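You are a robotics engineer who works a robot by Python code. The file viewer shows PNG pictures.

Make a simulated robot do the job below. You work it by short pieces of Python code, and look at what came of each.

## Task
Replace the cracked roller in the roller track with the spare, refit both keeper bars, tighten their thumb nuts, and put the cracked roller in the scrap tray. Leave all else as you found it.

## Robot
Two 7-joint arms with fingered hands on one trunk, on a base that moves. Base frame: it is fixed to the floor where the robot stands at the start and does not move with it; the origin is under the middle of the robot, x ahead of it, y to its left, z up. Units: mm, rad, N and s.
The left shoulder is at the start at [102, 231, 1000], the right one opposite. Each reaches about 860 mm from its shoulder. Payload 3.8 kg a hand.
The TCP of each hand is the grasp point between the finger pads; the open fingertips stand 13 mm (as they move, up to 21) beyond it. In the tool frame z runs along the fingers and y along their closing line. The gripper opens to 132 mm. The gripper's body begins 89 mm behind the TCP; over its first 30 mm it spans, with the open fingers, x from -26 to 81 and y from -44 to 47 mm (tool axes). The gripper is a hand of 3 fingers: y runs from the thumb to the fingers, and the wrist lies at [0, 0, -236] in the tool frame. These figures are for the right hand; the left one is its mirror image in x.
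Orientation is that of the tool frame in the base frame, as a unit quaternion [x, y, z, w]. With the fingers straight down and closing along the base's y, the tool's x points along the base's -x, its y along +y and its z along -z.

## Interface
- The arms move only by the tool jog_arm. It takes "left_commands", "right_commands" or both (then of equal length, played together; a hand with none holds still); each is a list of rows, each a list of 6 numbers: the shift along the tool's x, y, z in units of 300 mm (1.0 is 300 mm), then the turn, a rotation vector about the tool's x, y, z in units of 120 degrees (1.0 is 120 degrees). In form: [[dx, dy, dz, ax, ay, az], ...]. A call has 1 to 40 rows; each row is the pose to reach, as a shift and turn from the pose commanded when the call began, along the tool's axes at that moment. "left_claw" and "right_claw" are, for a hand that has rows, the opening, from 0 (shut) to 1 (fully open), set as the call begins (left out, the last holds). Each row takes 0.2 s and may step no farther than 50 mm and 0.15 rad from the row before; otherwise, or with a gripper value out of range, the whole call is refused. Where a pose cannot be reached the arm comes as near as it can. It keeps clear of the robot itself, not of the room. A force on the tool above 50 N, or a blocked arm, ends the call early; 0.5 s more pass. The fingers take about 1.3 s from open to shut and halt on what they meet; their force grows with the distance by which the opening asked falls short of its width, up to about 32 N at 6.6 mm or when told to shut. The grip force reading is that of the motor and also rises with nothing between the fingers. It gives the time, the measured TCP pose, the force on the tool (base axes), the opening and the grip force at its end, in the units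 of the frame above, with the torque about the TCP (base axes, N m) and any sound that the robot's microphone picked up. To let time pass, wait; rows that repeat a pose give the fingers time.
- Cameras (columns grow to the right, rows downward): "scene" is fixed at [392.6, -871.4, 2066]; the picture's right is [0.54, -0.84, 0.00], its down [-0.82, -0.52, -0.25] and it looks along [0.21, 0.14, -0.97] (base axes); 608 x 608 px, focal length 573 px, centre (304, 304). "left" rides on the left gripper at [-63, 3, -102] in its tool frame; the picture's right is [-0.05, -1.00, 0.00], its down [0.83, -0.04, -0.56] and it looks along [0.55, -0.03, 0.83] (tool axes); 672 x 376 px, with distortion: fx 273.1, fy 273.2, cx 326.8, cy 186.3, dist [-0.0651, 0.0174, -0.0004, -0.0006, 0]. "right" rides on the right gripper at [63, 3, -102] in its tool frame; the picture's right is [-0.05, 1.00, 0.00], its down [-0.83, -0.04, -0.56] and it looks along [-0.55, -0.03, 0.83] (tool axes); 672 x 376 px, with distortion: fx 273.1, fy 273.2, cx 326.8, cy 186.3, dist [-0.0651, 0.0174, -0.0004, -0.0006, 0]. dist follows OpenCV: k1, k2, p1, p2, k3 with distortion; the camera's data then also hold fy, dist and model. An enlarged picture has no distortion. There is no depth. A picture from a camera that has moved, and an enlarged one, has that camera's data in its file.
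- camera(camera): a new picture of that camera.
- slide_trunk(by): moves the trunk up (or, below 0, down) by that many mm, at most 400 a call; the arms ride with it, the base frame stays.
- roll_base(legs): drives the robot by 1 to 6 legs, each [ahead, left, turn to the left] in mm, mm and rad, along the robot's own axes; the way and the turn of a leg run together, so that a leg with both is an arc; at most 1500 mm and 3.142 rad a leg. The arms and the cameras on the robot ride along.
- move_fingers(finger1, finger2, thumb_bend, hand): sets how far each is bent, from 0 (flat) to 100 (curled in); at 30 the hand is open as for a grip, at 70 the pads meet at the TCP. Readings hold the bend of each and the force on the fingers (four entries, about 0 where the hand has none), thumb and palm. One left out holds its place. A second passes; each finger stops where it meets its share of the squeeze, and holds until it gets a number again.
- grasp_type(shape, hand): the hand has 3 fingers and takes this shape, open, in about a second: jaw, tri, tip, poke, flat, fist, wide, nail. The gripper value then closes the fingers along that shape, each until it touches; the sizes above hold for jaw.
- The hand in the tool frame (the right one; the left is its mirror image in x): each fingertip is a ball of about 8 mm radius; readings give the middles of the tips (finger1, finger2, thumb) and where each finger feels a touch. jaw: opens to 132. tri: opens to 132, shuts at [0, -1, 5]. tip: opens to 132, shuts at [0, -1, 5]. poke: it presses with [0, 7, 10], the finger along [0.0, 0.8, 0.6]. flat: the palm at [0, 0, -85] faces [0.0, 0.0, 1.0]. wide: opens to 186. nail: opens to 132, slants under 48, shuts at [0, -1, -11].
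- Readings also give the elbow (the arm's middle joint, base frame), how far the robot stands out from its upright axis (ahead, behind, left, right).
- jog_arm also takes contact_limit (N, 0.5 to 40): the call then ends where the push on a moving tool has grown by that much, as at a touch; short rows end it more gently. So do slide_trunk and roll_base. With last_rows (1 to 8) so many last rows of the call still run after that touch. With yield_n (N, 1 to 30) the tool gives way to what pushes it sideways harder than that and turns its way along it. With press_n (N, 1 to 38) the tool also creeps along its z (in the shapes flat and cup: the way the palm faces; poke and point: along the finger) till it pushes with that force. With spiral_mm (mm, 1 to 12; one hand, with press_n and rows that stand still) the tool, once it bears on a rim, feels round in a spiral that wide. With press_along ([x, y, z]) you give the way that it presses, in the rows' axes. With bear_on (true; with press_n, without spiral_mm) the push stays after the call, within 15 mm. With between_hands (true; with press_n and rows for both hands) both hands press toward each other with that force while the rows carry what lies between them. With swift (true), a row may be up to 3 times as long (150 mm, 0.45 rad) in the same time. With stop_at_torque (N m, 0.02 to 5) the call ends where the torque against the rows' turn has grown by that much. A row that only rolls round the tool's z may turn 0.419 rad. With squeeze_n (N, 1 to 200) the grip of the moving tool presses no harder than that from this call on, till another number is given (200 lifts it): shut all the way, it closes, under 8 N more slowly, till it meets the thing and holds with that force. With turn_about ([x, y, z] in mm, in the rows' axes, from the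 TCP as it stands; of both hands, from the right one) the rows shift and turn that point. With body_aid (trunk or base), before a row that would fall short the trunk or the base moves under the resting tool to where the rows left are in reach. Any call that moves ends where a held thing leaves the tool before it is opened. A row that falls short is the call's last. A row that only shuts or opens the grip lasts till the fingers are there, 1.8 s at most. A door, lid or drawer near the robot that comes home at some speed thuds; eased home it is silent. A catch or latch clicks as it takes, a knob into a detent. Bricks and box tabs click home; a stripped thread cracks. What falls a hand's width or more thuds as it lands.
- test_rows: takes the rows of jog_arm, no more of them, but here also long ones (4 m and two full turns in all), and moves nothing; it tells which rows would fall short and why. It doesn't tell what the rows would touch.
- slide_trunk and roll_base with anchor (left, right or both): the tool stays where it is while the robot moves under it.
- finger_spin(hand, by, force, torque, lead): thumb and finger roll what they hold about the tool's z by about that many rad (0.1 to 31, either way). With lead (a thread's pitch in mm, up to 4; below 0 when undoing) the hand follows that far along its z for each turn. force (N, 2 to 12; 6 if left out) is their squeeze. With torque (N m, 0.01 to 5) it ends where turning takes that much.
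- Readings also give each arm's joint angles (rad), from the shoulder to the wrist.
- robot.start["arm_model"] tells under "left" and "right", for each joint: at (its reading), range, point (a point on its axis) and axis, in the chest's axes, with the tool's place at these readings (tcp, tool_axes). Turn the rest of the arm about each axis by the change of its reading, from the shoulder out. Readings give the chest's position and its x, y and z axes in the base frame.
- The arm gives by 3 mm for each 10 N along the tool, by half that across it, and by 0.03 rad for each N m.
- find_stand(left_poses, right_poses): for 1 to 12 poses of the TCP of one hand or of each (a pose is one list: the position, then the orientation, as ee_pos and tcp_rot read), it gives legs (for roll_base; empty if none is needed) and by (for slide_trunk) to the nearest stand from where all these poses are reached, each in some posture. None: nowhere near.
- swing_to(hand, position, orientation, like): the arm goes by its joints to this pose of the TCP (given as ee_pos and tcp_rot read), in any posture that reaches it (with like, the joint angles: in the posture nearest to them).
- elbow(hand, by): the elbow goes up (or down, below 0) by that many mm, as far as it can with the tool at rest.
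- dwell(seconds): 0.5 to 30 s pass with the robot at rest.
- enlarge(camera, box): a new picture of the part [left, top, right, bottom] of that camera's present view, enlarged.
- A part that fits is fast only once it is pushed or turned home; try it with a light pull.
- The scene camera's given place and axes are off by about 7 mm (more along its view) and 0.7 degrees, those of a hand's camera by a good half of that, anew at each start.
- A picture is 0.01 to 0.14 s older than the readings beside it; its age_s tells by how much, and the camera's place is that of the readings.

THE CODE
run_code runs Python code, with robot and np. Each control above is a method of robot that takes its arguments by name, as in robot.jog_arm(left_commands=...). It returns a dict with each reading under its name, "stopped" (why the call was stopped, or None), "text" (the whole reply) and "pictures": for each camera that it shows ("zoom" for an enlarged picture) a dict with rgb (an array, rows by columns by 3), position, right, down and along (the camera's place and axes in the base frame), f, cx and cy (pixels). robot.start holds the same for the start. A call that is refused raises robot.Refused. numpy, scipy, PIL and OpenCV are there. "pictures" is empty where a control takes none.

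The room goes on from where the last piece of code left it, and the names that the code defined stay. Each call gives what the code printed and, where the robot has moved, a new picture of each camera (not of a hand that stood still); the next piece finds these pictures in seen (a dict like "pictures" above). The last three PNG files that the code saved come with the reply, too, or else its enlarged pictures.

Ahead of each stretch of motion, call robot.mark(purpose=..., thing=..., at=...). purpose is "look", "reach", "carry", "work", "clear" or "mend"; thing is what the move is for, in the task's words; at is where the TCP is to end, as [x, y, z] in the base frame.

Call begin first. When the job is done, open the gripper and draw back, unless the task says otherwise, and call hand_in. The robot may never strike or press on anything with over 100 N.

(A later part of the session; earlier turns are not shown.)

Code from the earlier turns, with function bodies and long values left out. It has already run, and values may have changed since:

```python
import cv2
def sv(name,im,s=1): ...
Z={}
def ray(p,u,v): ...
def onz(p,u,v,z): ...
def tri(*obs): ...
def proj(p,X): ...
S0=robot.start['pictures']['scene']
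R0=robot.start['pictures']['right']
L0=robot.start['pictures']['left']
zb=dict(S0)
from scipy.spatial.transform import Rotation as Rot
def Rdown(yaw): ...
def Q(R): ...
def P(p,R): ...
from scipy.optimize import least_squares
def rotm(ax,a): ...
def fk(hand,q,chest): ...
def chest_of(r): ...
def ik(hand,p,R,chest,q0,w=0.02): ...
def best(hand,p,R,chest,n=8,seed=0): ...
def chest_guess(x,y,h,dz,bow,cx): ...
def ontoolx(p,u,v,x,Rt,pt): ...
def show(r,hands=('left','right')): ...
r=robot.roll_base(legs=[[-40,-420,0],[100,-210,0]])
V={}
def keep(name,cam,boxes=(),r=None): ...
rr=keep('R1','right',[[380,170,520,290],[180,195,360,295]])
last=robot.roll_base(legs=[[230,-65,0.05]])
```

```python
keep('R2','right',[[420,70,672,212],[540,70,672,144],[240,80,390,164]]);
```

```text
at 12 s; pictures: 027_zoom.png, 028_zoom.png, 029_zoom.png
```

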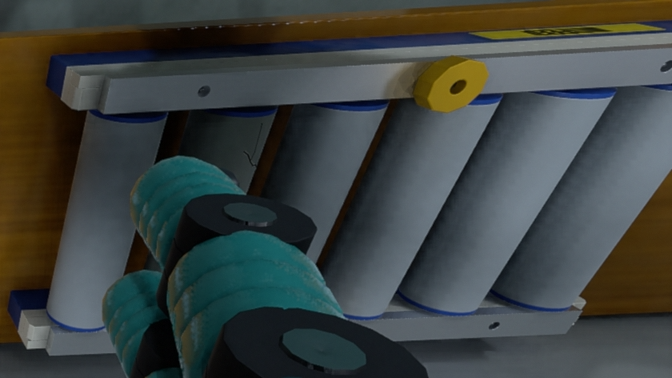

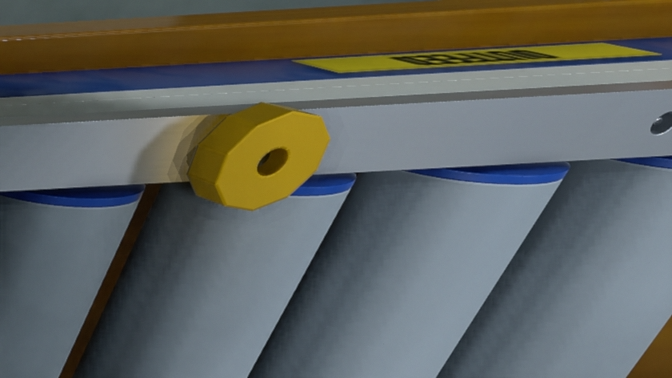

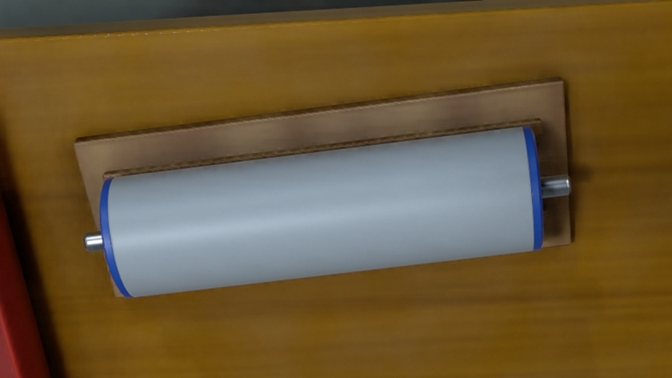

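```python
for k in Z: V['Z'+k]=Z[k]
for k in('r1','d'): Z[k]['cam']='right'
V['S0']=dict(S0,cam='scene');V['R0']=dict(R0,cam='right');V['L0']=dict(L0,cam='left');V['Zb']=dict(zb,cam='scene')
OBS=[]
def ob(pt,*a):
    for v,u,w in a: OBS.append((pt,v,u,w))
ob('nutN',('Zs1',229.5,230),('L2_0',501,235),('R2_1',272,161))
ob('nutF',('Zs2',242,216),('Zr1',294,319.5))
ob('pNL',('Za',107,290),('Zr1',396.5,163),('L2_0',108,205.5),('R2_1',663,123.5))
ob('pNR',('Ze',129,433),('R1_0',315.5,140),('L2_1',278.5,236),('R2_0',204,91))
ob('pFL',('Za',219,117),('Zr1',444,291),('R2_0',494,325))
ob('pFR',('Ze',339,66),('R1_0',281,329))
ob('bd1',('Zc',84,113),('Zd',311,132),('L2_2',66,79),('R2_2',571,243))
ob('bd2',('Zc',15,274),('Zd',245,79),('L2_2',27,261),('R2_2',562,80),('R1_1',614,44))
ob('bd3',('Zc',507,499),('R2_2',75,142),('R1_1',304,88))
ob('bd4',('Zc',571,334),('L2_2',563,65))
ob('spL',('Zc',68,189),('Zd',238,143),('L2_2',75,187),('R2_2',569,186),('R1_1',620,115))
ob('barNRo',('Ze',240,520),('L2_1',452,278),('R2_0',110,79),('R1_0',226,133))
ob('barNRi',('Ze',262,477),('L2_1',460,209),('R2_0',104,114),('R1_0',224,159))
CAL={'left':np.zeros(6),'right':np.zeros(6),'scene':np.zeros(6)}
def fix(p,c=None):
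    c=CAL[p['cam']] if c is None else c
    A=np.column_stack([p['right'],p['down'],p['along']]);U,_,Vt=np.linalg.svd(A);A=U@Vt
    A2=A@Rot.from_rotvec(c[3:]).as_matrix();q=dict(p)
    q.update(position=np.array(p['position'])+A@c[:3],right=A2[:,0],down=A2[:,1],along=A2[:,2]);return q
PT={}
def BA(verbose=True,extra=None):
    names=sorted({o[0] for o in OBS});cams=['left','right','scene']
    X0=[tri(*[(V[v],u,w) for n,v,u,w in OBS if n==m])[0] if m not in PT else PT[m] for m in names]
    sg={'left':np.r_[[2.5]*3,[.0045]*3],'right':np.r_[[2.5]*3,[.0045]*3],'scene':np.r_[5,5,8,[.008]*3]}
    def f(x,det=False):
        C={c:x[6*i:6*i+6]*sg[c] for i,c in enumerate(cams)};X=dict(zip(names,x[18:].reshape(-1,3)))
        F={v:fix(V[v],C[V[v]['cam']]) for v in {o[1] for o in OBS}};res=[x[:18]];d=[]
        for n,v,u,w in OBS:
            p=F[v];dist=np.linalg.norm(X[n]-p['position']);s=np.hypot(1.0,p['f']*(0.35+(0.0007*dist if p['cam']!='scene' else 0))/dist)
            e=(proj(p,X[n])-[u,w]);res.append(e/s);d.append((n,v,(e*dist/p['f']).round(1)))
        if extra: res.append(extra(X))
        return (C,X,d) if det else np.concatenate(res)
    s=least_squares(f,np.r_[np.zeros(18),np.ravel(X0)],loss='soft_l1',f_scale=2)
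    C,X,d=f(s.x,True);CAL.update(C);PT.update(X)
    cov=np.linalg.inv(s.jac.T@s.jac);sd=np.sqrt(np.diag(cov))[18:].reshape(-1,3)
    if verbose:
        for c in cams: print(c,C[c][:3],np.degrees(C[c][3:]))
        for n,e in zip(names,sd): print(n,X[n].round(1),e.round(1))
        print([x for x in d if np.abs(x[2]).max()>1.0],s.cost)
def ex(X): return np.array([X['pNL'][2]-X['pNR'][2],X['pFL'][2]-X['pNR'][2],X['pFR'][2]-X['pNR'][2],X['barNRo'][2]-X['pNR'][2],X['barNRi'][2]-X['pNR'][2],X['nutN'][2]-X['nutF'][2],X['bd1'][2]-X['bd2'][2],X['bd3'][2]-X['bd2'][2],X['bd4'][2]-X['bd2'][2],
   *((X['pNL']+X['pNR'])/2-X['nutN'])[:2],*((X['pFL']+X['pFR'])/2-X['nutF'])[:2]])/0.5
BA(extra=ex)
```

```text
left [ 1.342 -2.333  3.637] [ 0.053 -0.326  0.012]
right [ 0.73   2.18  -4.335] [ 0.001 -0.179 -0.236]
scene [-2.73   0.751  1.784] [-0.326  0.388 -0.226]
barNRi [ 657.8 -798.7  928.1] [2.3 1.9 2.5]
barNRo [ 636.  -800.5  928. ] [2.3 1.9 2.5]
bd1 [ 727.1 -935.   865.5] [2.4 2.  2.6]
bd2 [ 658.2 -944.3  865.8] [2.4 2.  2.6]
bd3 [  684.1 -1142.8   865.9] [2.5 2.1 2.6]
bd4 [  752.2 -1134.2   865.9] [2.5 2.2 2.6]
nutF [ 831.3 -588.7  946.7] [2.4 2.1 2.5]
nutN [ 635.3 -600.   946.6] [2.3 2.  2.5]
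pFL [ 823.2 -449.   928.4] [2.5 2.2 2.5]
pFR [ 839.4 -728.5  928.1] [2.5 2.1 2.5]
pNL [ 627.5 -460.2  928.4] [2.4 2.1 2.4]
pNR [ 643.3 -739.6  928.2] [2.3 1.9 2.5]
spL [ 690.6 -942.4  895.7] [2.4 2.  2.6]
[('bd1', 'Zd', array([-1.1,  2.8])), ('bd2', 'Zd', array([-1.2,  0.5])), ('bd2', 'L2_2', array([-1.1, -0.9])), ('bd3', 'R1_1', array([ 0.9, -1.1])), ('spL', 'L2_2', array([2.1, 1. ])), ('barNRo', 'R1_0', array([-0.5,  1.5]))] 19.785432657239127
at 12 s; pictures: none, as the robot has not moved
```

```python
from scipy.interpolate import CubicSpline, PchipInterpolator
TA=0.057
def pose(h,r=None):
    r=r or last
    return np.array(r[h+'_ee_pos'],float),Rot.from_quat(r[h+'_tcp_rot']).as_matrix()
def yaw_of(R): return np.arctan2(R[1,1],R[0,1])
def to_rows(h,poses):
    p0,R0_=pose(h);rows=[]
    for p,R in poses:
        rows.append([float(x) for x in np.r_[R0_.T@(np.asarray(p)-p0)/300,Rot.from_matrix(R0_.T@R).as_rotvec()/np.radians(120)]])
    return rows
def path(h,wps,step=38,rstep=.125,n=None,rnd=25,ease=.25):
    """wps: (pos, yaw, [tilt rotvec]) ; yaw is continuous from the present one (nearest branch for first given yaw0). rounded corners, eased ends"""
    p0,R0_=pose(h);y0=yaw_of(R0_)
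    y0=y0+2*np.pi*np.round((YAW[h]-y0)/(2*np.pi))
    t0=Rot.from_matrix(R0_@Rdown(y0).T).as_rotvec()
    K=[np.r_[p0,y0,t0]]+[np.r_[w[0],w[1],(w[2] if len(w)>2 else np.zeros(3))] for w in wps];K=np.array(K,float)
    W=np.r_[1,1,1,[step/rstep]*4]
    def seglen(D): return np.maximum(np.linalg.norm(D[:,:3],axis=1),np.linalg.norm(D[:,3:],axis=1)*step/rstep)
    L=np.r_[0,np.cumsum(np.maximum(seglen(np.diff(K,axis=0)),1e-3))]
    s=np.linspace(0,L[-1],max(int(L[-1]*2),20));D=np.column_stack([np.interp(s,L,K[:,i]) for i in range(7)])
    k=int(min(rnd*2,len(s)//2-1))
    if len(wps)>1 and k>0:
        Dp=np.vstack([2*D[0]-D[k:0:-1],D,2*D[-1]-D[-2:-k-2:-1]]);ker=np.ones(2*k+1)/(2*k+1)
        D=np.column_stack([np.convolve(Dp[:,i],ker,'valid') for i in range(7)])
    s=np.r_[0,np.cumsum(np.maximum(seglen(np.diff(D,axis=0)),1e-9))]
    if n is None: n=max(2,int(np.ceil(s[-1]/step/(1-ease*.7))))
    tt=np.linspace(0,1,401);v=np.minimum(1,.3+.7*np.minimum(tt,1-tt)/ease);c=np.r_[0,np.cumsum((v[1:]+v[:-1])/2)];c/=c[-1]
    u=np.interp(np.arange(1,n+1)/n,tt,c)*s[-1]
    O=np.column_stack([np.interp(u,s,D[:,i]) for i in range(7)])
    return [(o[:3],Rot.from_rotvec(o[4:]).as_matrix()@Rdown(o[3])) for o in O],O[-1,3]
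YAW={'left':np.pi/2,'right':np.pi/2}
def go(h,wps,claw=None,test=False,quiet=False,pk={},**kw):
    global last
    ps,yw=path(h,wps,**pk);rows=to_rows(h,ps)
    if test:
        print(len(rows),robot.test_rows(**{h+'_commands':rows})['text']);return
    a={h+'_commands':rows}
    if claw is not None: a[h+'_claw']=float(claw)
    last=robot.jog_arm(**a,**kw);YAW[h]=yw
    if not quiet: show(last,(h,))
    return last
def extra_text(r):
    print('\n'.join(l for l in r['text'].split('\n') if not l.startswith(('left_','right_','chest','stands','trunk travel','robot x'))))
YN=np.pi+TA
go('left',[([635.3,-600,1000],YN)],test=True)
robot.mark(purpose='reach',thing='near thumb nut',at=[635,-600,1000])
last=robot.grasp_type(shape='tip',hand='left');show(last,('left',))
go('left',[([635.3,-600,1000],YN)],claw=54/132);extra_text(last)
```

```text
16 every row is in reach
left fingertips at the last pose, as now bent (base frame): [[561.0, -590.0, 995.0], [562.0, -614.0, 995.0], [710.0, -594.0, 996.0]]
stopped: None clock 12.4
left pos [659.5, -738.6, 1216.5] yaw 93.09 z [ 0.002  0.002 -1.   ] F [0.3, -0.4, -0.1] M [-0.05, 0.01, 0.02] w 132.1 gf 0.1
   q [2.503, 0.511, -1.016, 1.311, -1.066, 2.009, -0.005] tips [[-12.8, 73.7, 5.7], [11.5, 73.3, 4.7], [-0.1, -75.9, 3.3]] ff [0.0, 0.0, 0.0, 0.0, 0.0, 0.0] elbow [619.4, -478.2, 1315.5]
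stopped: None clock 16.0
left pos [634.6, -599.9, 1000.5] yaw -176.92 z [-0.001 -0.001 -1.   ] F [0.3, 0.5, -0.9] M [0.0, -0.02, 0.03] w 53.4 gf 0.2
   q [2.342, 1.045, -1.496, 2.196, -1.133, 1.393, 1.597] tips [[-12.1, 34.7, 4.6], [11.7, 34.0, 5.0], [-0.9, -35.4, 3.5]] ff [0.1, 0.0, 0.1, 0.0, 0.0, 0.0] elbow [604.4, -304.5, 1276.9]
clock: 16.0
left joints allow a turn about the tool's z of: [4.712, -1.745]
at 16 s; pictures: scene, left
```

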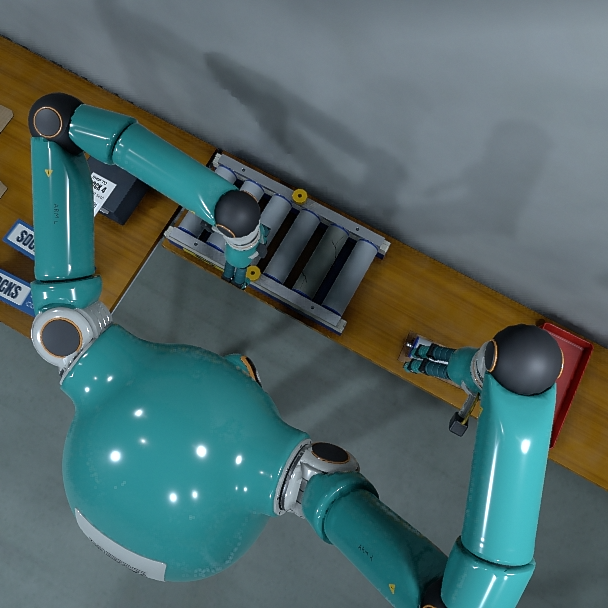

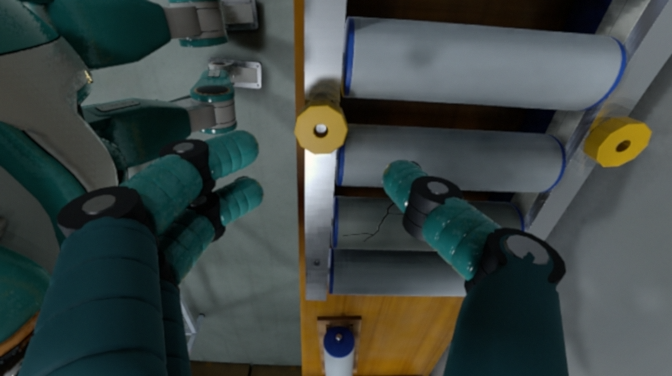

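```python
keep('L3','left',[[255,85,385,158],[540,90,672,190],[240,250,420,370]]);
```

```text
at 16 s; pictures: 035_zoom.png, 036_zoom.png, 037_zoom.png
```

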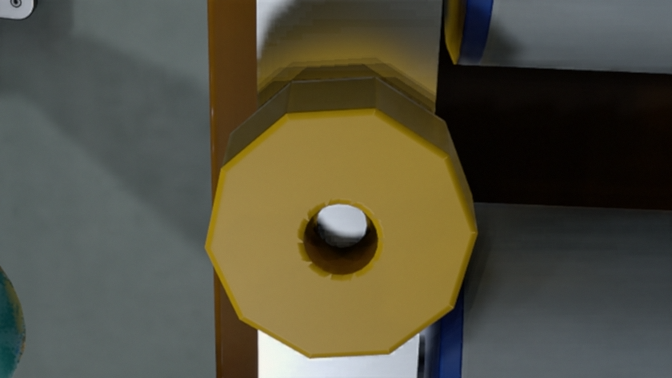

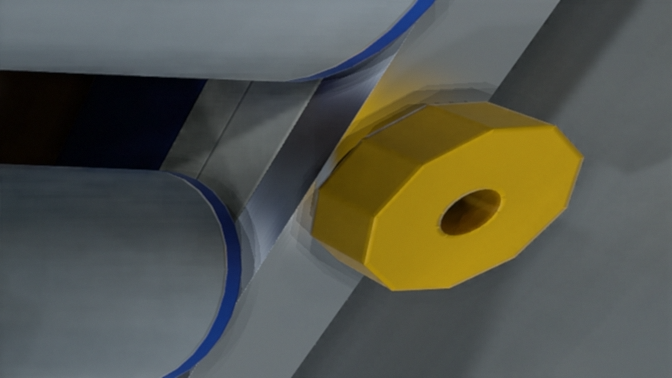

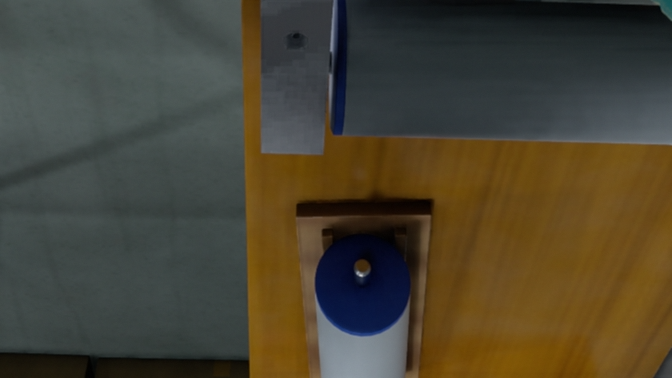

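```python
ob('nutN',('L3_0',340.5,239));ob('nutF',('L3_1',470.5,212));ob('pNR',('L3_2',294.5,41));ob('barNRo',('L3_2',261,153));ob('barNRi',('L3_2',324,154))
ob('bd1',('L3_2',432,215));ob('bd2',('L3_2',297,217));ob('spL',('L3_2',362.5,267))
BA(extra=ex)
p=fix(V['L3_0'])
cs=[onz(p,u,v,PT['nutN'][2]) for u,v in [(205,247),(222,167),(286,113),(376,109),(447,156),(478,232),(456,309),(389,355),(310,359),(239,320)]]
print(np.mean(cs,0),[round(np.linalg.norm(c-np.mean(cs,0)),1) for c in cs])
print('hole',np.linalg.norm(onz(p,304,240,946)-onz(p,377,240,946)))
print('bar edges',onz(p,257,5,928),onz(p,441,5,928),'roller end',onz(p,462,10,930))
def drawtips(name,r,h,out):
    p=fix(V[name]);im=p['rgb'].copy();tp,tR=pose(h,r)
    for t in r[h+'_fingertips']:
        X=tp+tR@np.array(t);o=p['position'];d=(X-o)/np.linalg.norm(X-o);e1=np.cross(d,[1,0,0]);e1/=np.linalg.norm(e1);e2=np.cross(d,e1)
        for a_ in np.linspace(0,2*np.pi,40):
            u,v=proj(p,X+8*(np.cos(a_)*e1+np.sin(a_)*e2));cv2.circle(im,(int(round(u)),int(round(v))),1,(255,0,0),-1)
    sv(out,im)
keep('L3t','left',[[190,105,450,250]]);drawtips('L3t_0',last,'left','t.png')
```

```text
left [ 2.683 -1.153  4.049] [-0.051 -0.34   0.175]
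right [-0.767  0.896 -4.901] [ 0.105 -0.247 -0.264]
scene [-3.253  0.662  1.22 ] [-0.477  0.434 -0.22 ]
barNRi [ 655.8 -800.6  926.6] [0.7 0.5 2.4]
barNRo [ 633.8 -802.4  926.5] [0.6 0.5 2.4]
bd1 [ 724.7 -937.2  866. ] [0.9 0.7 2.6]
bd2 [ 655.8 -946.4  866.2] [0.8 0.7 2.6]
bd3 [  681.4 -1144.8   866.3] [1.1 0.9 2.6]
bd4 [  749.5 -1136.4   866.5] [1.2 1.1 2.6]
nutF [ 829.1 -590.5  944.7] [0.9 0.6 2.4]
nutN [ 633.3 -601.5  944.9] [0.6 0.5 2.4]
pFL [ 821.2 -450.9  926.9] [1.  0.8 2.5]
pFR [ 837.3 -730.4  926.7] [1.  0.7 2.5]
pNL [ 625.8 -461.5  927. ] [0.6 0.7 2.4]
pNR [ 641.1 -741.5  926.7] [0.6 0.5 2.4]
spL [ 688.6 -944.6  893.9] [0.8 0.7 2.6]
[('nutF', 'Zr1', array([ 0.5, -2.1])), ('pNL', 'Zr1', array([ 1.3, -0.8])), ('bd1', 'Zd', array([-2.7,  4. ])), ('bd2', 'Zd', array([-2.7,  1.4])), ('bd2', 'L2_2', array([-1.1, -0.8])), ('spL', 'Zd', array([ 2.5, -2.7])), ('barNRo', 'R1_0', array([-0.5,  1.3])), ('bd1', 'L3_2', array([-0.5, -1.2])), ('bd2', 'L3_2', array([-0.7, -1.1])), ('spL', 'L3_2', array([-0.6,  2.8]))] 34.237191773572505
[ 633.057 -601.976  944.876] [np.float64(16.0), np.float64(16.0), np.float64(16.1), np.float64(16.0), np.float64(15.8), np.float64(16.1), np.float64(16.3), np.float64(16.0), np.float64(16.1), np.float64(16.2)]
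hole 8.488524565172973
bar edges [ 620.834 -580.599  928.   ] [ 642.467 -578.391  928.   ] roller end [ 644.846 -578.231  930.   ]
at 16 s; pictures: t.png
```

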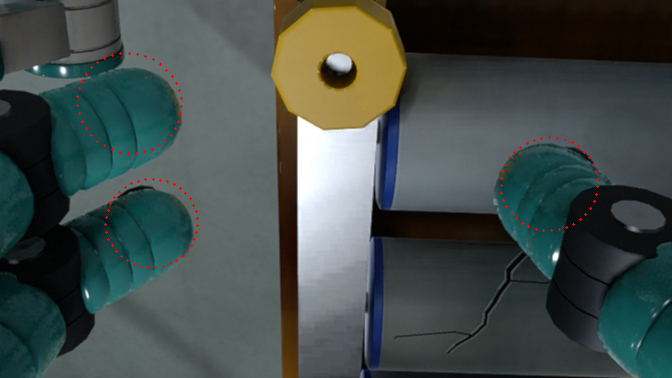

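```python
NUTN=np.array([633.1,-601.8,942.5])
robot.mark(purpose='reach',thing='near thumb nut',at=list(NUTN))
go('left',[(NUTN,YN)],claw=44/132,pk=dict(step=22))
keep('L4','left',[[230,105,420,265]])
robot.mark(purpose='work',thing='near thumb nut',at=list(NUTN+[0,0,3]))
last=robot.finger_spin(hand='left',by=-12.6,lead=-1.5);show(last,('left',));extra_text(last)
keep('L5','left',[[230,105,420,265]]);
```

```text
stopped: None clock 17.3
left pos [632.1, -603.0, 943.7] yaw -177.0 z [-0.001 -0.001 -1.   ] F [0.8, -0.6, 1.5] M [0.0, 0.0, 0.0] w 43.7 gf 0.1
   q [2.253, 1.0, -1.574, 2.25, -1.285, 1.295, 1.665] tips [[-12.4, 30.0, 5.7], [11.6, 29.9, 4.3], [0.0, -30.1, 4.2]] ff [0.0, 0.0, 0.1, 0.1, 0.0, 0.1] elbow [614.8, -308.3, 1251.4]
stopped: None clock 74.8
left pos [633.9, -601.3, 945.5] yaw -174.73 z [-0.007 -0.002 -1.   ] F [-0.5, 0.1, 0.7] M [0.0, 0.01, 0.02] w 31.9 gf 0.1
   q [1.81, 0.902, -1.056, 2.232, -1.419, 1.705, 1.782] tips [[-11.5, 25.6, 5.7], [11.8, 24.6, 6.5], [0.3, -25.8, 5.2]] ff [0.0, 0.0, 0.0, 0.1, 0.0, 0.0] elbow [642.4, -302.5, 1137.4]
clock: 74.8
fingers rolled: -12.601
strokes: 5
at 75 s; pictures: scene, left, 042_zoom.png, 045_zoom.png
```

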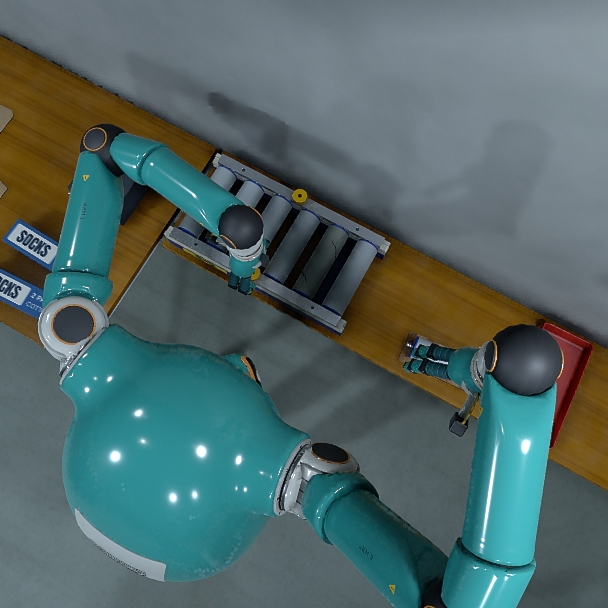

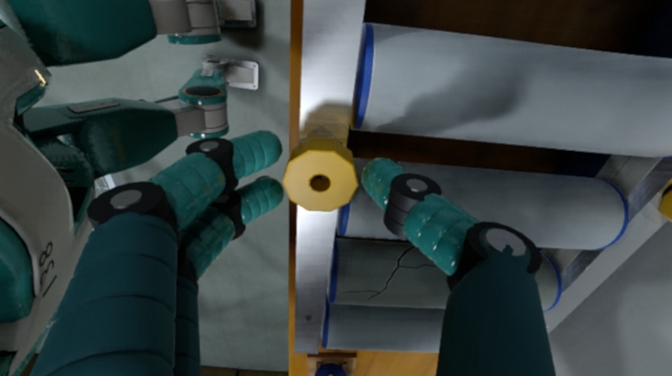

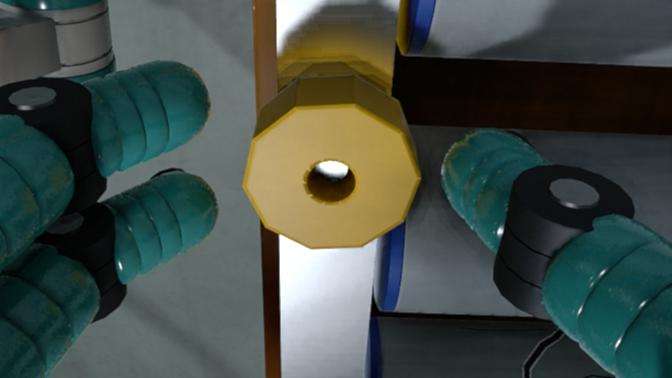

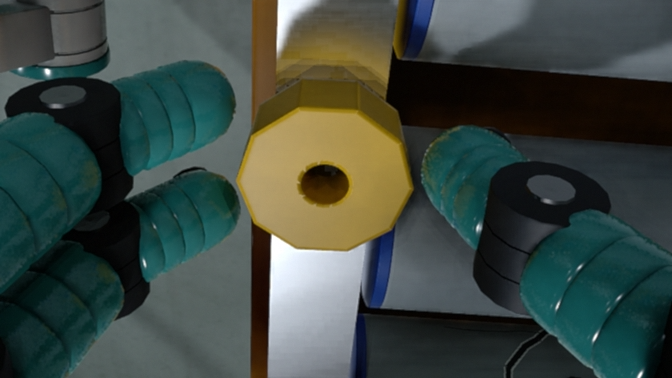

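```python
def nutfit(name,pts,R=16.05,z0=945):
    p=fix(V[name])
    def f(x): return [np.linalg.norm(onz(p,u,v,x[2])[:2]-x[:2])-R for u,v in pts]
    c=np.mean([onz(p,u,v,z0) for u,v in pts],0);s=least_squares(f,c);return s.x.round(2),np.abs(s.fun).max().round(2)
print(nutfit('L4_0',[(243,183),(256,139),(296,106),(355,103),(401,131),(421,175),(409,220),(366,246),(309,248),(262,226)]))
print(nutfit('L5_0',[(237,178),(254,136),(300,108),(358,111),(401,143),(414,188),(398,228),(353,251),(295,249),(251,221)]))
O=PT['nutN'].copy();ex_=np.array([np.cos(TA),np.sin(TA),0]);ey_=np.array([-np.sin(TA),np.cos(TA),0])
def tk(X): d=np.asarray(X)-O;return np.array([d@ex_,d@ey_,X[2]]).round(1)
print('far nut',tk(PT['nutF']))
for name in('R0','R1'):
    p=fix(V[name]);g=cv2.GaussianBlur(p['rgb'].astype(np.float32),(0,0),1.0)
    sv(name+'_w.png',np.clip((p['rgb'][100:230].astype(float)-30)*2.2,0,255).astype(np.uint8),2)
    print(name,[(dx,[proj(p,np.r_[(O+ex_*dx+ey_*dy)[:2],0]).round(0).tolist() for dy in(-1000,-500,0)]) for dx in (240,260,280)])
pa=fix(V['Za'])
print('shelf back edge',[tk(onz(pa,u,v,862)) for u,v in[(172,72),(400,185),(608,295)]],[tk(onz(fix(V['Zs2']),u,v,862)) for u,v in[(0,55),(608,371)]])
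```

```text
(array([ 633.69, -602.77,  944.87]), np.float64(0.46))
(array([ 633.73, -603.79,  946.43]), np.float64(0.39))
far nut [196.1  -0.1 944.7]
R0 [(240, [[108.0, 181.0], [192.0, 172.0], [285.0, 163.0]]), (260, [[110.0, 184.0], [194.0, 175.0], [286.0, 167.0]]), (280, [[112.0, 187.0], [195.0, 179.0], [286.0, 170.0]])]
R1 [(240, [[222.0, 154.0], [311.0, 145.0], [404.0, 136.0]]), (260, [[224.0, 157.0], [312.0, 148.0], [404.0, 140.0]]), (280, [[225.0, 160.0], [312.0, 152.0], [404.0, 143.0]])]
shelf back edge [array([241.1, 227.6, 862. ]), array([245.9, -27.7, 862. ]), array([ 243.9, -254.6,  862. ])] [array([242.5, 130.7, 862. ]), array([ 242.2, -129.6,  862. ])]
at 75 s; pictures: R0_w.png, R1_w.png
```

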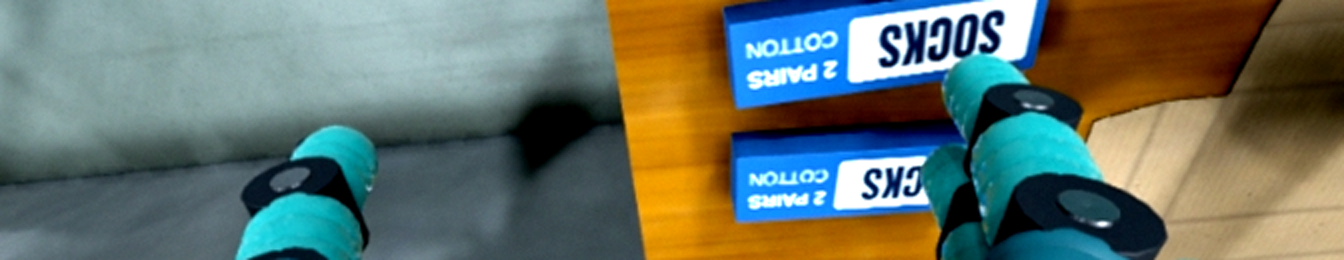

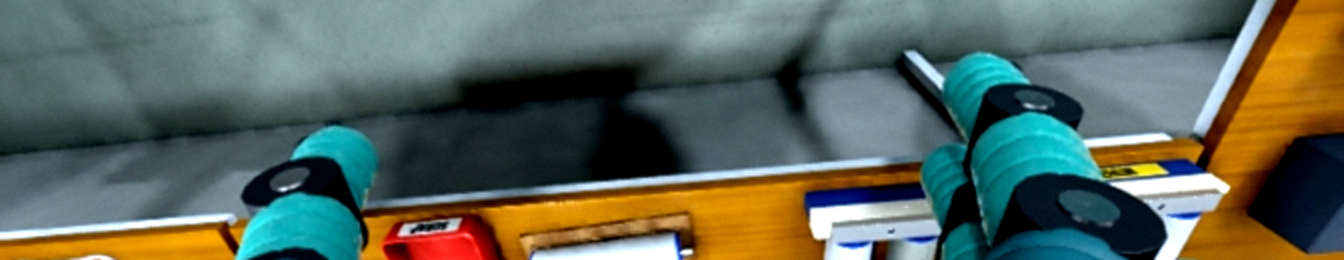

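```python
p,R=pose('left')
last=robot.jog_arm(left_commands=to_rows('left',[(p+[-.2,-1.6,0],R)]))
show(last,('left',))
last=robot.finger_spin(hand='left',by=-31,lead=-1.25);show(last,('left',));extra_text(last)
keep('L6','left',[[230,105,420,265]]);
```

```text
stopped: None clock 75.2
left pos [634.0, -602.9, 945.5] yaw -174.73 z [-0.007 -0.002 -1.   ] F [0.6, 0.5, -0.3] M [-0.03, -0.04, -0.01] w 31.9 gf 0.1
   q [1.812, 0.897, -1.056, 2.232, -1.419, 1.705, 1.785] tips [[-11.5, 25.6, 5.7], [11.8, 24.6, 6.5], [0.3, -25.8, 5.2]] ff [0.0, 0.0, 0.0, 0.0, 0.0, 0.1] elbow [642.0, -305.9, 1137.8]
stopped: it has come off its thread and is still held clock 129.9
left pos [633.8, -601.0, 953.2] yaw -124.8 z [-0.002  0.001 -1.   ] F [-0.6, -0.2, -0.4] M [0.03, -0.03, -0.02] w 23.7 gf 9.1
   q [1.81, 0.894, -1.031, 2.231, -1.412, 1.73, 2.662] tips [[-10.8, 19.4, 5.3], [12.7, 18.0, 4.6], [-0.2, -20.8, 3.6]] ff [4.1, 4.1, 0.0, 0.1, 7.9, 0.0] elbow [642.5, -307.7, 1137.6]
clock: 129.9
fingers rolled: -13.439
strokes: 5
stopped: it has come off its thread and is still held
at 130 s; pictures: scene, left, 050_zoom.png
```

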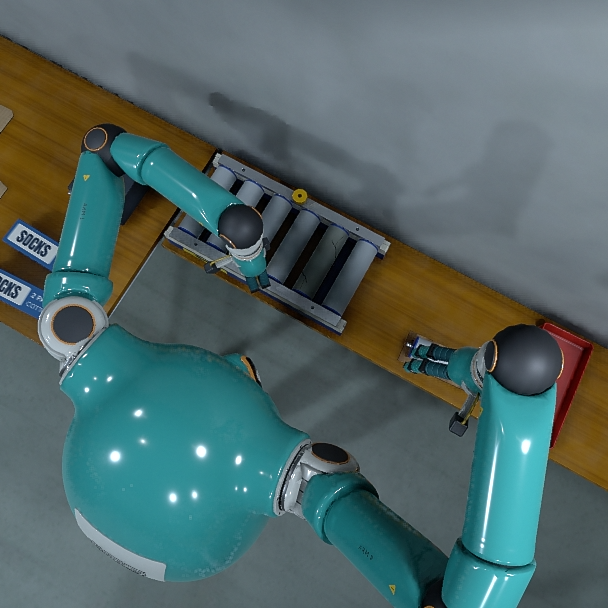

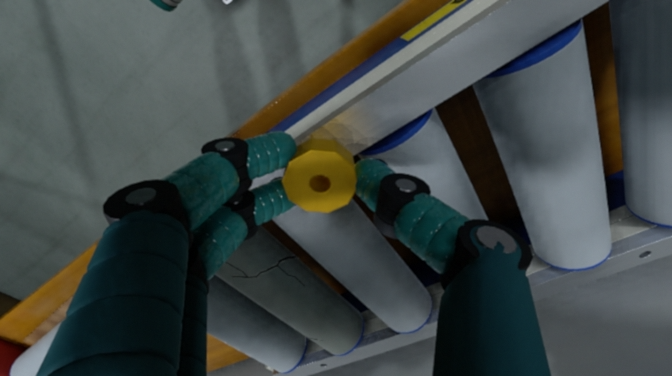

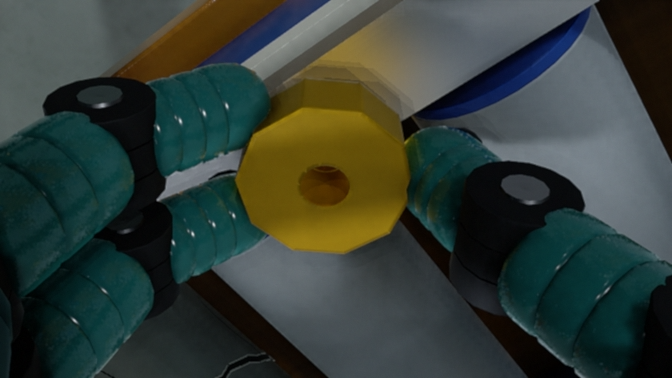

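```python
print(nutfit('L6_0',[(236,178),(254,136),(298,109),(357,112),(399,143),(410,188),(394,231),(350,254),(292,251),(249,222)],z0=954))
s0=fix(V['S0'])
print('table edge',onz(s0,76,364,861),onz(s0,218,150,861),onz(s0,163,235,861))
print('printer',tri((s0,149,186),(fix(V['R0']),374,313)),onz(s0,125,224,861),onz(s0,149,186,880))
keep('S6','scene',[[40,120,240,320]]);keep('R6','right');
zf=dict(Z['f'],cam='scene');V['Zf']=zf;im=zf['rgb'].copy();pf=fix(zf)
for X in [(630,-325,861),(715,-320,861),(790,-160,861),(801,-360,861),(779,40,861)]:
    cv2.circle(im,tuple(int(x) for x in proj(pf,X)),5,(255,0,0),1)
sv('t.png',im)
print('printer base',onz(pf,200,327,861),onz(pf,238,272,861), 'top', [onz(pf,u,v,935) for u,v in[(155,207),(222,243),(178,303),(112,266)]])
```

```text
(array([ 635.67, -604.38,  954.86]), np.float64(0.51))
table edge [ 284.468 -379.784  861.   ] [ 856.13 -348.15  861.  ] [ 617.167 -364.093  861.   ]
printer (array([ 682.3, -287.2,  933.8]), [15.1, 15.1]) [ 592.644 -277.199  861.   ] [ 691.584 -277.     880.   ]
printer base [ 591.919 -277.709  861.   ] [ 688.105 -272.863  861.   ] top [array([ 686.593, -157.948,  935.   ]), array([ 692.469, -266.319,  935.   ]), array([ 591.122, -269.249,  935.   ]), array([ 586.227, -163.053,  935.   ])]
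at 130 s; pictures: t.png
```

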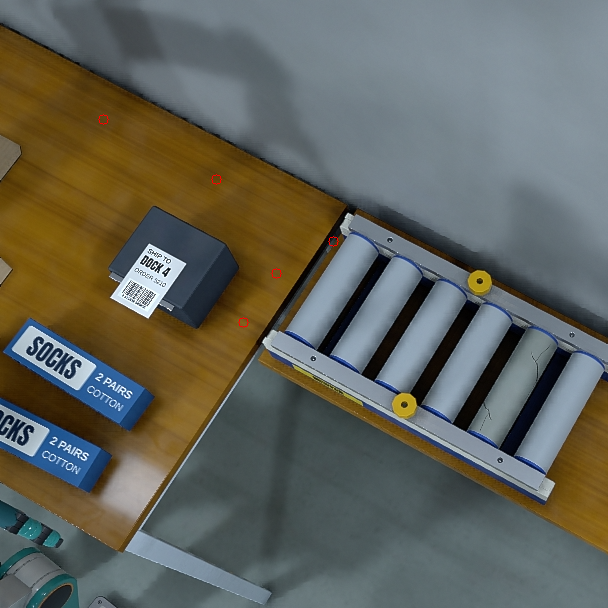

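```python
keep('L6b','left',[[280,330,360,376],[600,225,672,285]])
OFFN=pose('left');YAW['left']=np.radians(235.2)
PARK1=np.array([630,-325,877.])
robot.mark(purpose='carry',thing='near thumb nut',at=list(PARK1))
p=OFFN[0]
wp=[(p+[0,0,18],np.radians(235.2)),([p[0],-570,995],np.radians(228)),([630,-360,985],YN+.05),([630,-325,950],YN),([630,-325,886],YN)]
go('left',wp,test=True)
go('left',wp,pk=dict(rnd=14))
keep('L7','left')
go('left',[([630,-325,871],YN)],pk=dict(n=6,ease=.01),contact_limit=2.5);extra_text(last)
```

```text
13 every row is in reach
left fingertips at the last pose, as now bent (base frame): [[610.0, -314.0, 881.0], [613.0, -338.0, 881.0], [651.0, -324.0, 882.0]]
stopped: None clock 132.9
left pos [630.2, -323.3, 886.6] yaw -176.68 z [ 0.001  0.007 -1.   ] F [-0.7, 0.5, -1.4] M [0.03, 0.01, 0.01] w 23.8 gf 32.2
   q [1.246, 1.841, -0.927, 2.306, -1.443, 1.333, 0.853] tips [[-11.8, 17.4, 5.0], [12.7, 18.0, 4.6], [0.0, -19.1, 2.3]] ff [15.7, 16.4, 0.0, 0.0, 29.1, 0.0] elbow [402.7, -139.3, 1189.1]
stopped: stopped in row 6 (left hand): the force on the tool changed by as much as was asked; the commanded pose now lies on the row's line, as far along as the tool got clock 134.6
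left pos [629.9, -325.9, 874.4] yaw -176.68 z [ 0.    -0.006 -1.   ] F [-1.2, 0.9, 1.2] M [-0.01, 0.02, -0.01] w 23.9 gf 32.0
   q [1.223, 1.827, -0.937, 2.304, -1.463, 1.307, 0.857] tips [[-12.2, 18.0, 3.6], [12.4, 17.6, 3.9], [0.0, -19.1, 2.3]] ff [16.7, 17.2, 0.0, 0.0, 30.7, 0.0] elbow [407.0, -138.7, 1186.7]
clock: 134.6
left joints allow a turn about the tool's z of: [3.84, -2.094]
stopped in row 6 (left hand): the force on the tool changed by as much as was asked; the commanded pose now lies on the row's line, as far along as the tool got
at 135 s; pictures: scene, left, 056_zoom.png, 057_zoom.png
```

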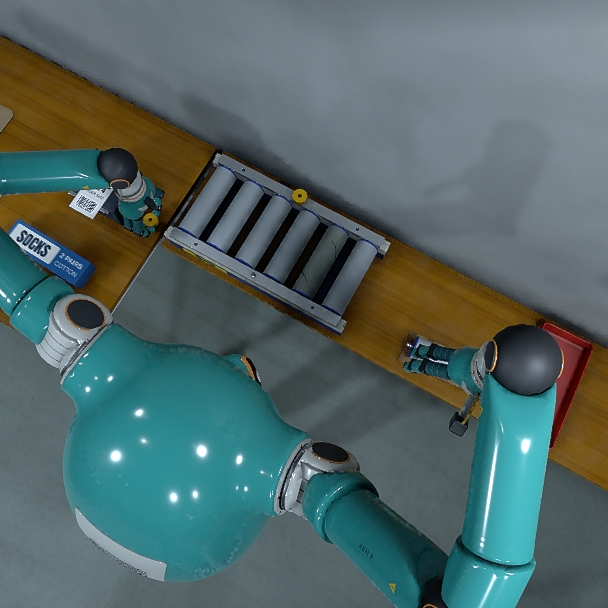

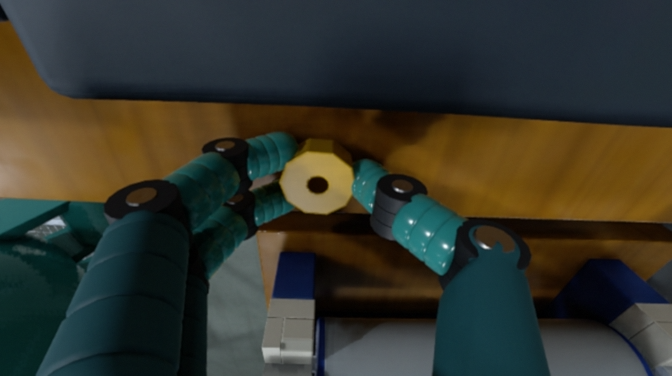

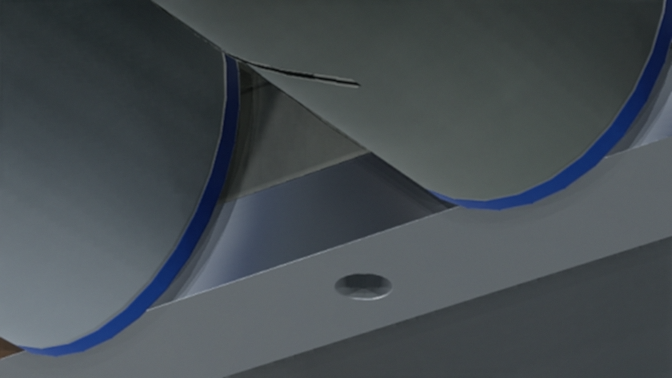

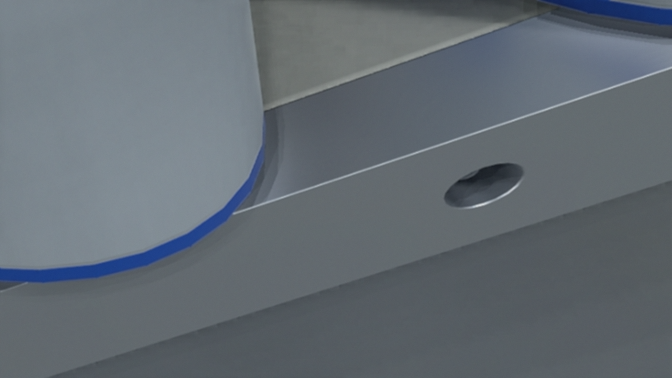

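```python
keep('L8','left',[[230,105,420,265]])
PARK1=pose('left')
def tiltv(tau,yaw):
    # lean the wrist toward the camera side (left hand: tool -x) by tau
    y=np.array([np.cos(yaw),np.sin(yaw),0]);return y*tau
YF=1.5*np.pi+TA
Rt=Rot.from_rotvec(tiltv(.15,YF)).as_matrix()@Rdown(YF);print(Rt[:,2])
robot.mark(purpose='clear',thing='near thumb nut',at=[630,-330,960])
p=PARK1[0]
wp=[(p+[0,0,75],YN),([700,-450,1000],YN+.7,tiltv(.06,YF)),([818,-591,992],YF,tiltv(.15,YF))]
ps,yw=path('left',wp,pk if False else 38)
ps=[(p,PARK1[1])]*2+ps
rows=to_rows('left',ps);print(robot.test_rows(left_commands=rows)['text'])
```

```text
[ 0.149  0.009 -0.989]
every row is in reach
left fingertips at the last pose, as now bent (base frame): [[808.0, -610.0, 987.0], [832.0, -609.0, 990.0], [817.0, -572.0, 990.0]]
at 135 s; pictures: scene, 064_zoom.png
```

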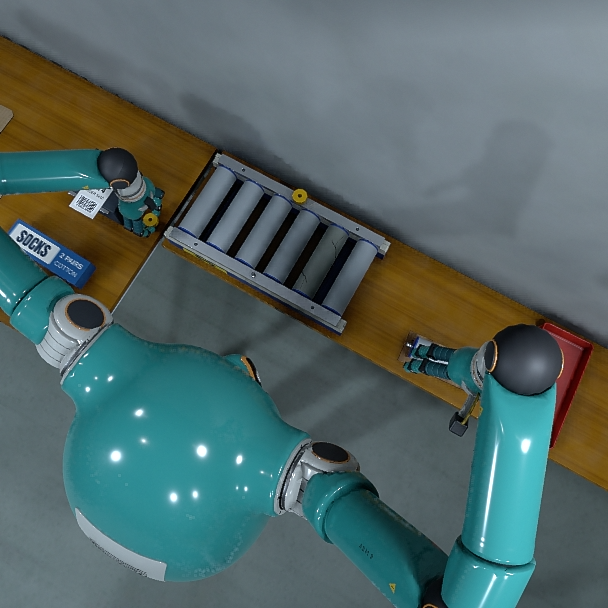

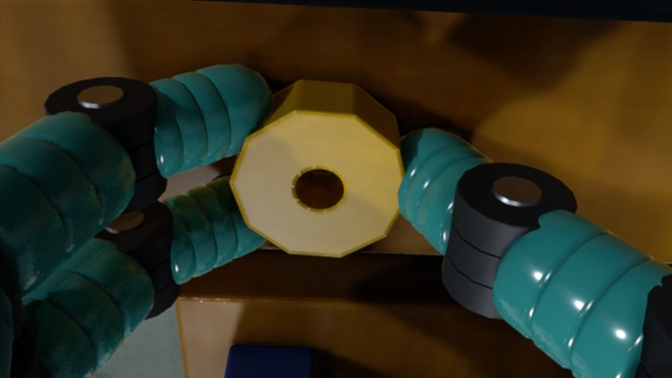

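```python
def go(h,wps,claw=None,test=False,quiet=False,pk={},hold=0,tail=0,**kw):
    global last
    ps,yw=path(h,wps,**pk);rows=[[0.]*6]*hold+to_rows(h,ps);rows+=[rows[-1]]*tail
    if test:
        print(len(rows),robot.test_rows(**{h+'_commands':rows})['text']);return
    a={h+'_commands':rows}
    if claw is not None: a[h+'_claw']=float(claw)
    last=robot.jog_arm(**a,**kw);YAW[h]=yw
    if not quiet: show(last,(h,))
    return last
robot.mark(purpose='reach',thing='far thumb nut',at=[818,-591,992])
go('left',wp,claw=42/132,hold=2,pk=dict(rnd=20));extra_text(last)
keep('L9','left',[[235,70,415,200],[0,40,240,200],[430,40,672,200]]);
```

```text
stopped: None clock 139.9
left pos [818.2, -592.0, 993.5] yaw -86.54 z [ 0.145  0.012 -0.989] F [0.4, -0.3, 0.1] M [-0.01, 0.01, -0.01] w 43.1 gf 0.0
   q [1.93, 0.834, -1.096, 1.646, -1.592, 1.731, 2.812] tips [[-12.5, 29.5, 5.1], [11.4, 28.4, 4.7], [0.3, -30.8, 3.6]] ff [0.0, 0.1, 0.0, 0.0, 0.0, 0.1] elbow [652.2, -335.1, 1163.5]
clock: 139.9
left joints allow a turn about the tool's z of: [5.76, -0.175]
at 140 s; pictures: scene, left, 069_zoom.png, 070_zoom.png, 071_zoom.png
```

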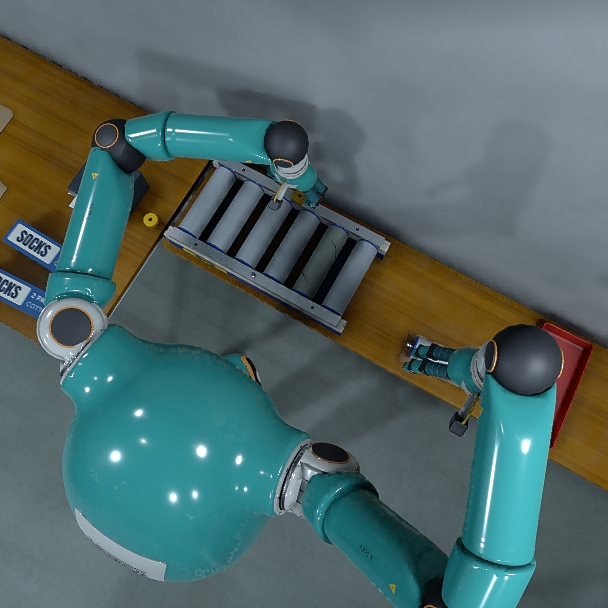

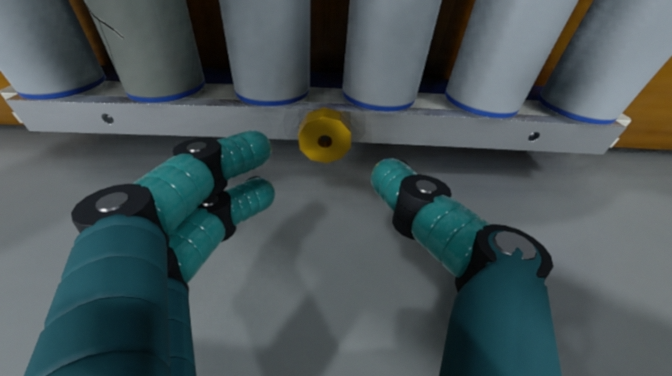

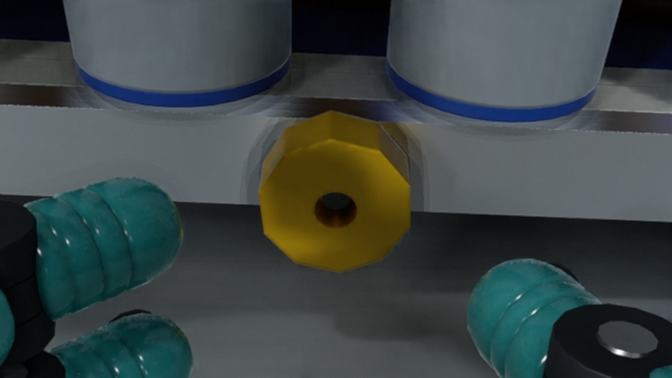

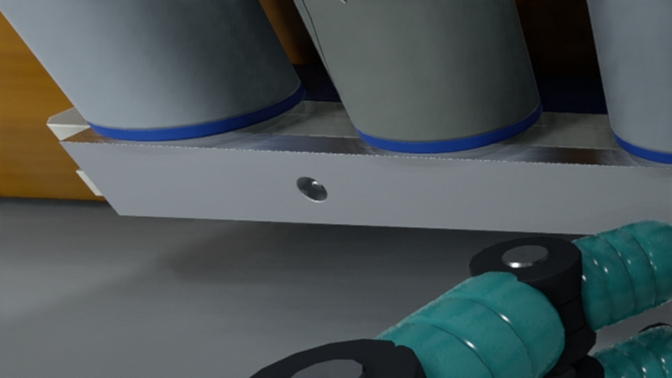

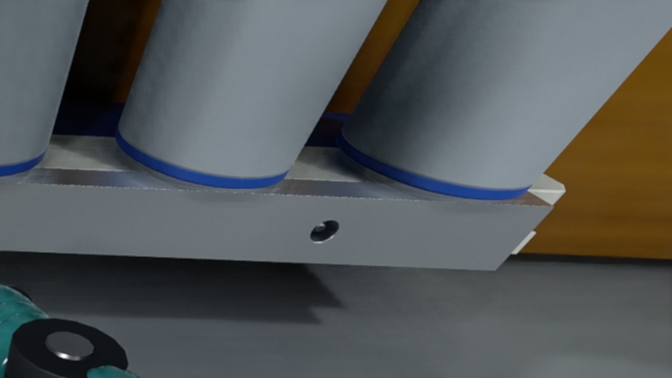

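```python
ob('nutF',('L9_0',335.5,209));ob('pFR',('L9_1',312,188),('L6b_0',363,286));ob('pFL',('L9_2',324.5,231),('L6b_1',484,185))
ob('barFRo',('L9_1',119,214),('Ze',468,108));ob('barFRi',('L9_1',62,142),('Ze',448,149));ob('barFLo',('L9_2',495,270),('Za',168,80));ob('barFLi',('L9_2',553,207),('Za',158,99))
ob('nutN',('L4_0',330,181))
OBS=[o for o in OBS if not(o[1]=='Zd')]
def grp(v):
    if V[v]['cam']=='scene': return None
    return {'Zr1':'R0','Zd':'R0','L3t':'L3','L6b':'L6'}.get(v.split('_')[0],v.split('_')[0])
for n,h in(('L0','left'),('R0','right')): V[n]['tp'],V[n]['tR']=pose(h,robot.start)
for n in('Zr1','Zd'): V[n]['tp'],V[n]['tR']=pose('right',robot.start)
# camera pose in tool frame as reported
for n in ['L0','L2','L3','L4','L5','L6','L9','R0','R1','R2']:
    p=V[n];A=np.column_stack([p['right'],p['down'],p['along']]);print(n,p['tR'].T@(p['position']-p['tp']),Rot.from_matrix(p['tR'].T@A).as_rotvec())
keep('L9t','left',[[190,105,450,250]]);keep('R9t','right',[[100,130,260,220],[430,105,590,195]]);
```

```text
L0 [ -62.204    1.876 -102.8  ] [-0.453  0.476 -1.569]
L2 [ -62.694    3.734 -103.164] [-0.454  0.478 -1.568]
L3 [ -62.724    3.376 -101.982] [-0.453  0.478 -1.572]
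L4 [ -63.357    2.226 -100.984] [-0.452  0.475 -1.572]
L5 [ -61.874    3.14  -101.148] [-0.453  0.476 -1.572]
L6 [ -61.192    4.465 -101.581] [-0.451  0.479 -1.571]
L9 [ -63.759    3.975 -101.695] [-0.453  0.477 -1.572]
R0 [  63.209    4.777 -101.591] [-0.453 -0.475  1.57 ]
R1 [  64.1      4.002 -100.892] [-0.453 -0.476  1.57 ]
R2 [  62.858    4.474 -101.095] [-0.454 -0.477  1.572]
at 140 s; pictures: 074_zoom.png, 076_zoom.png, 077_zoom.png
```

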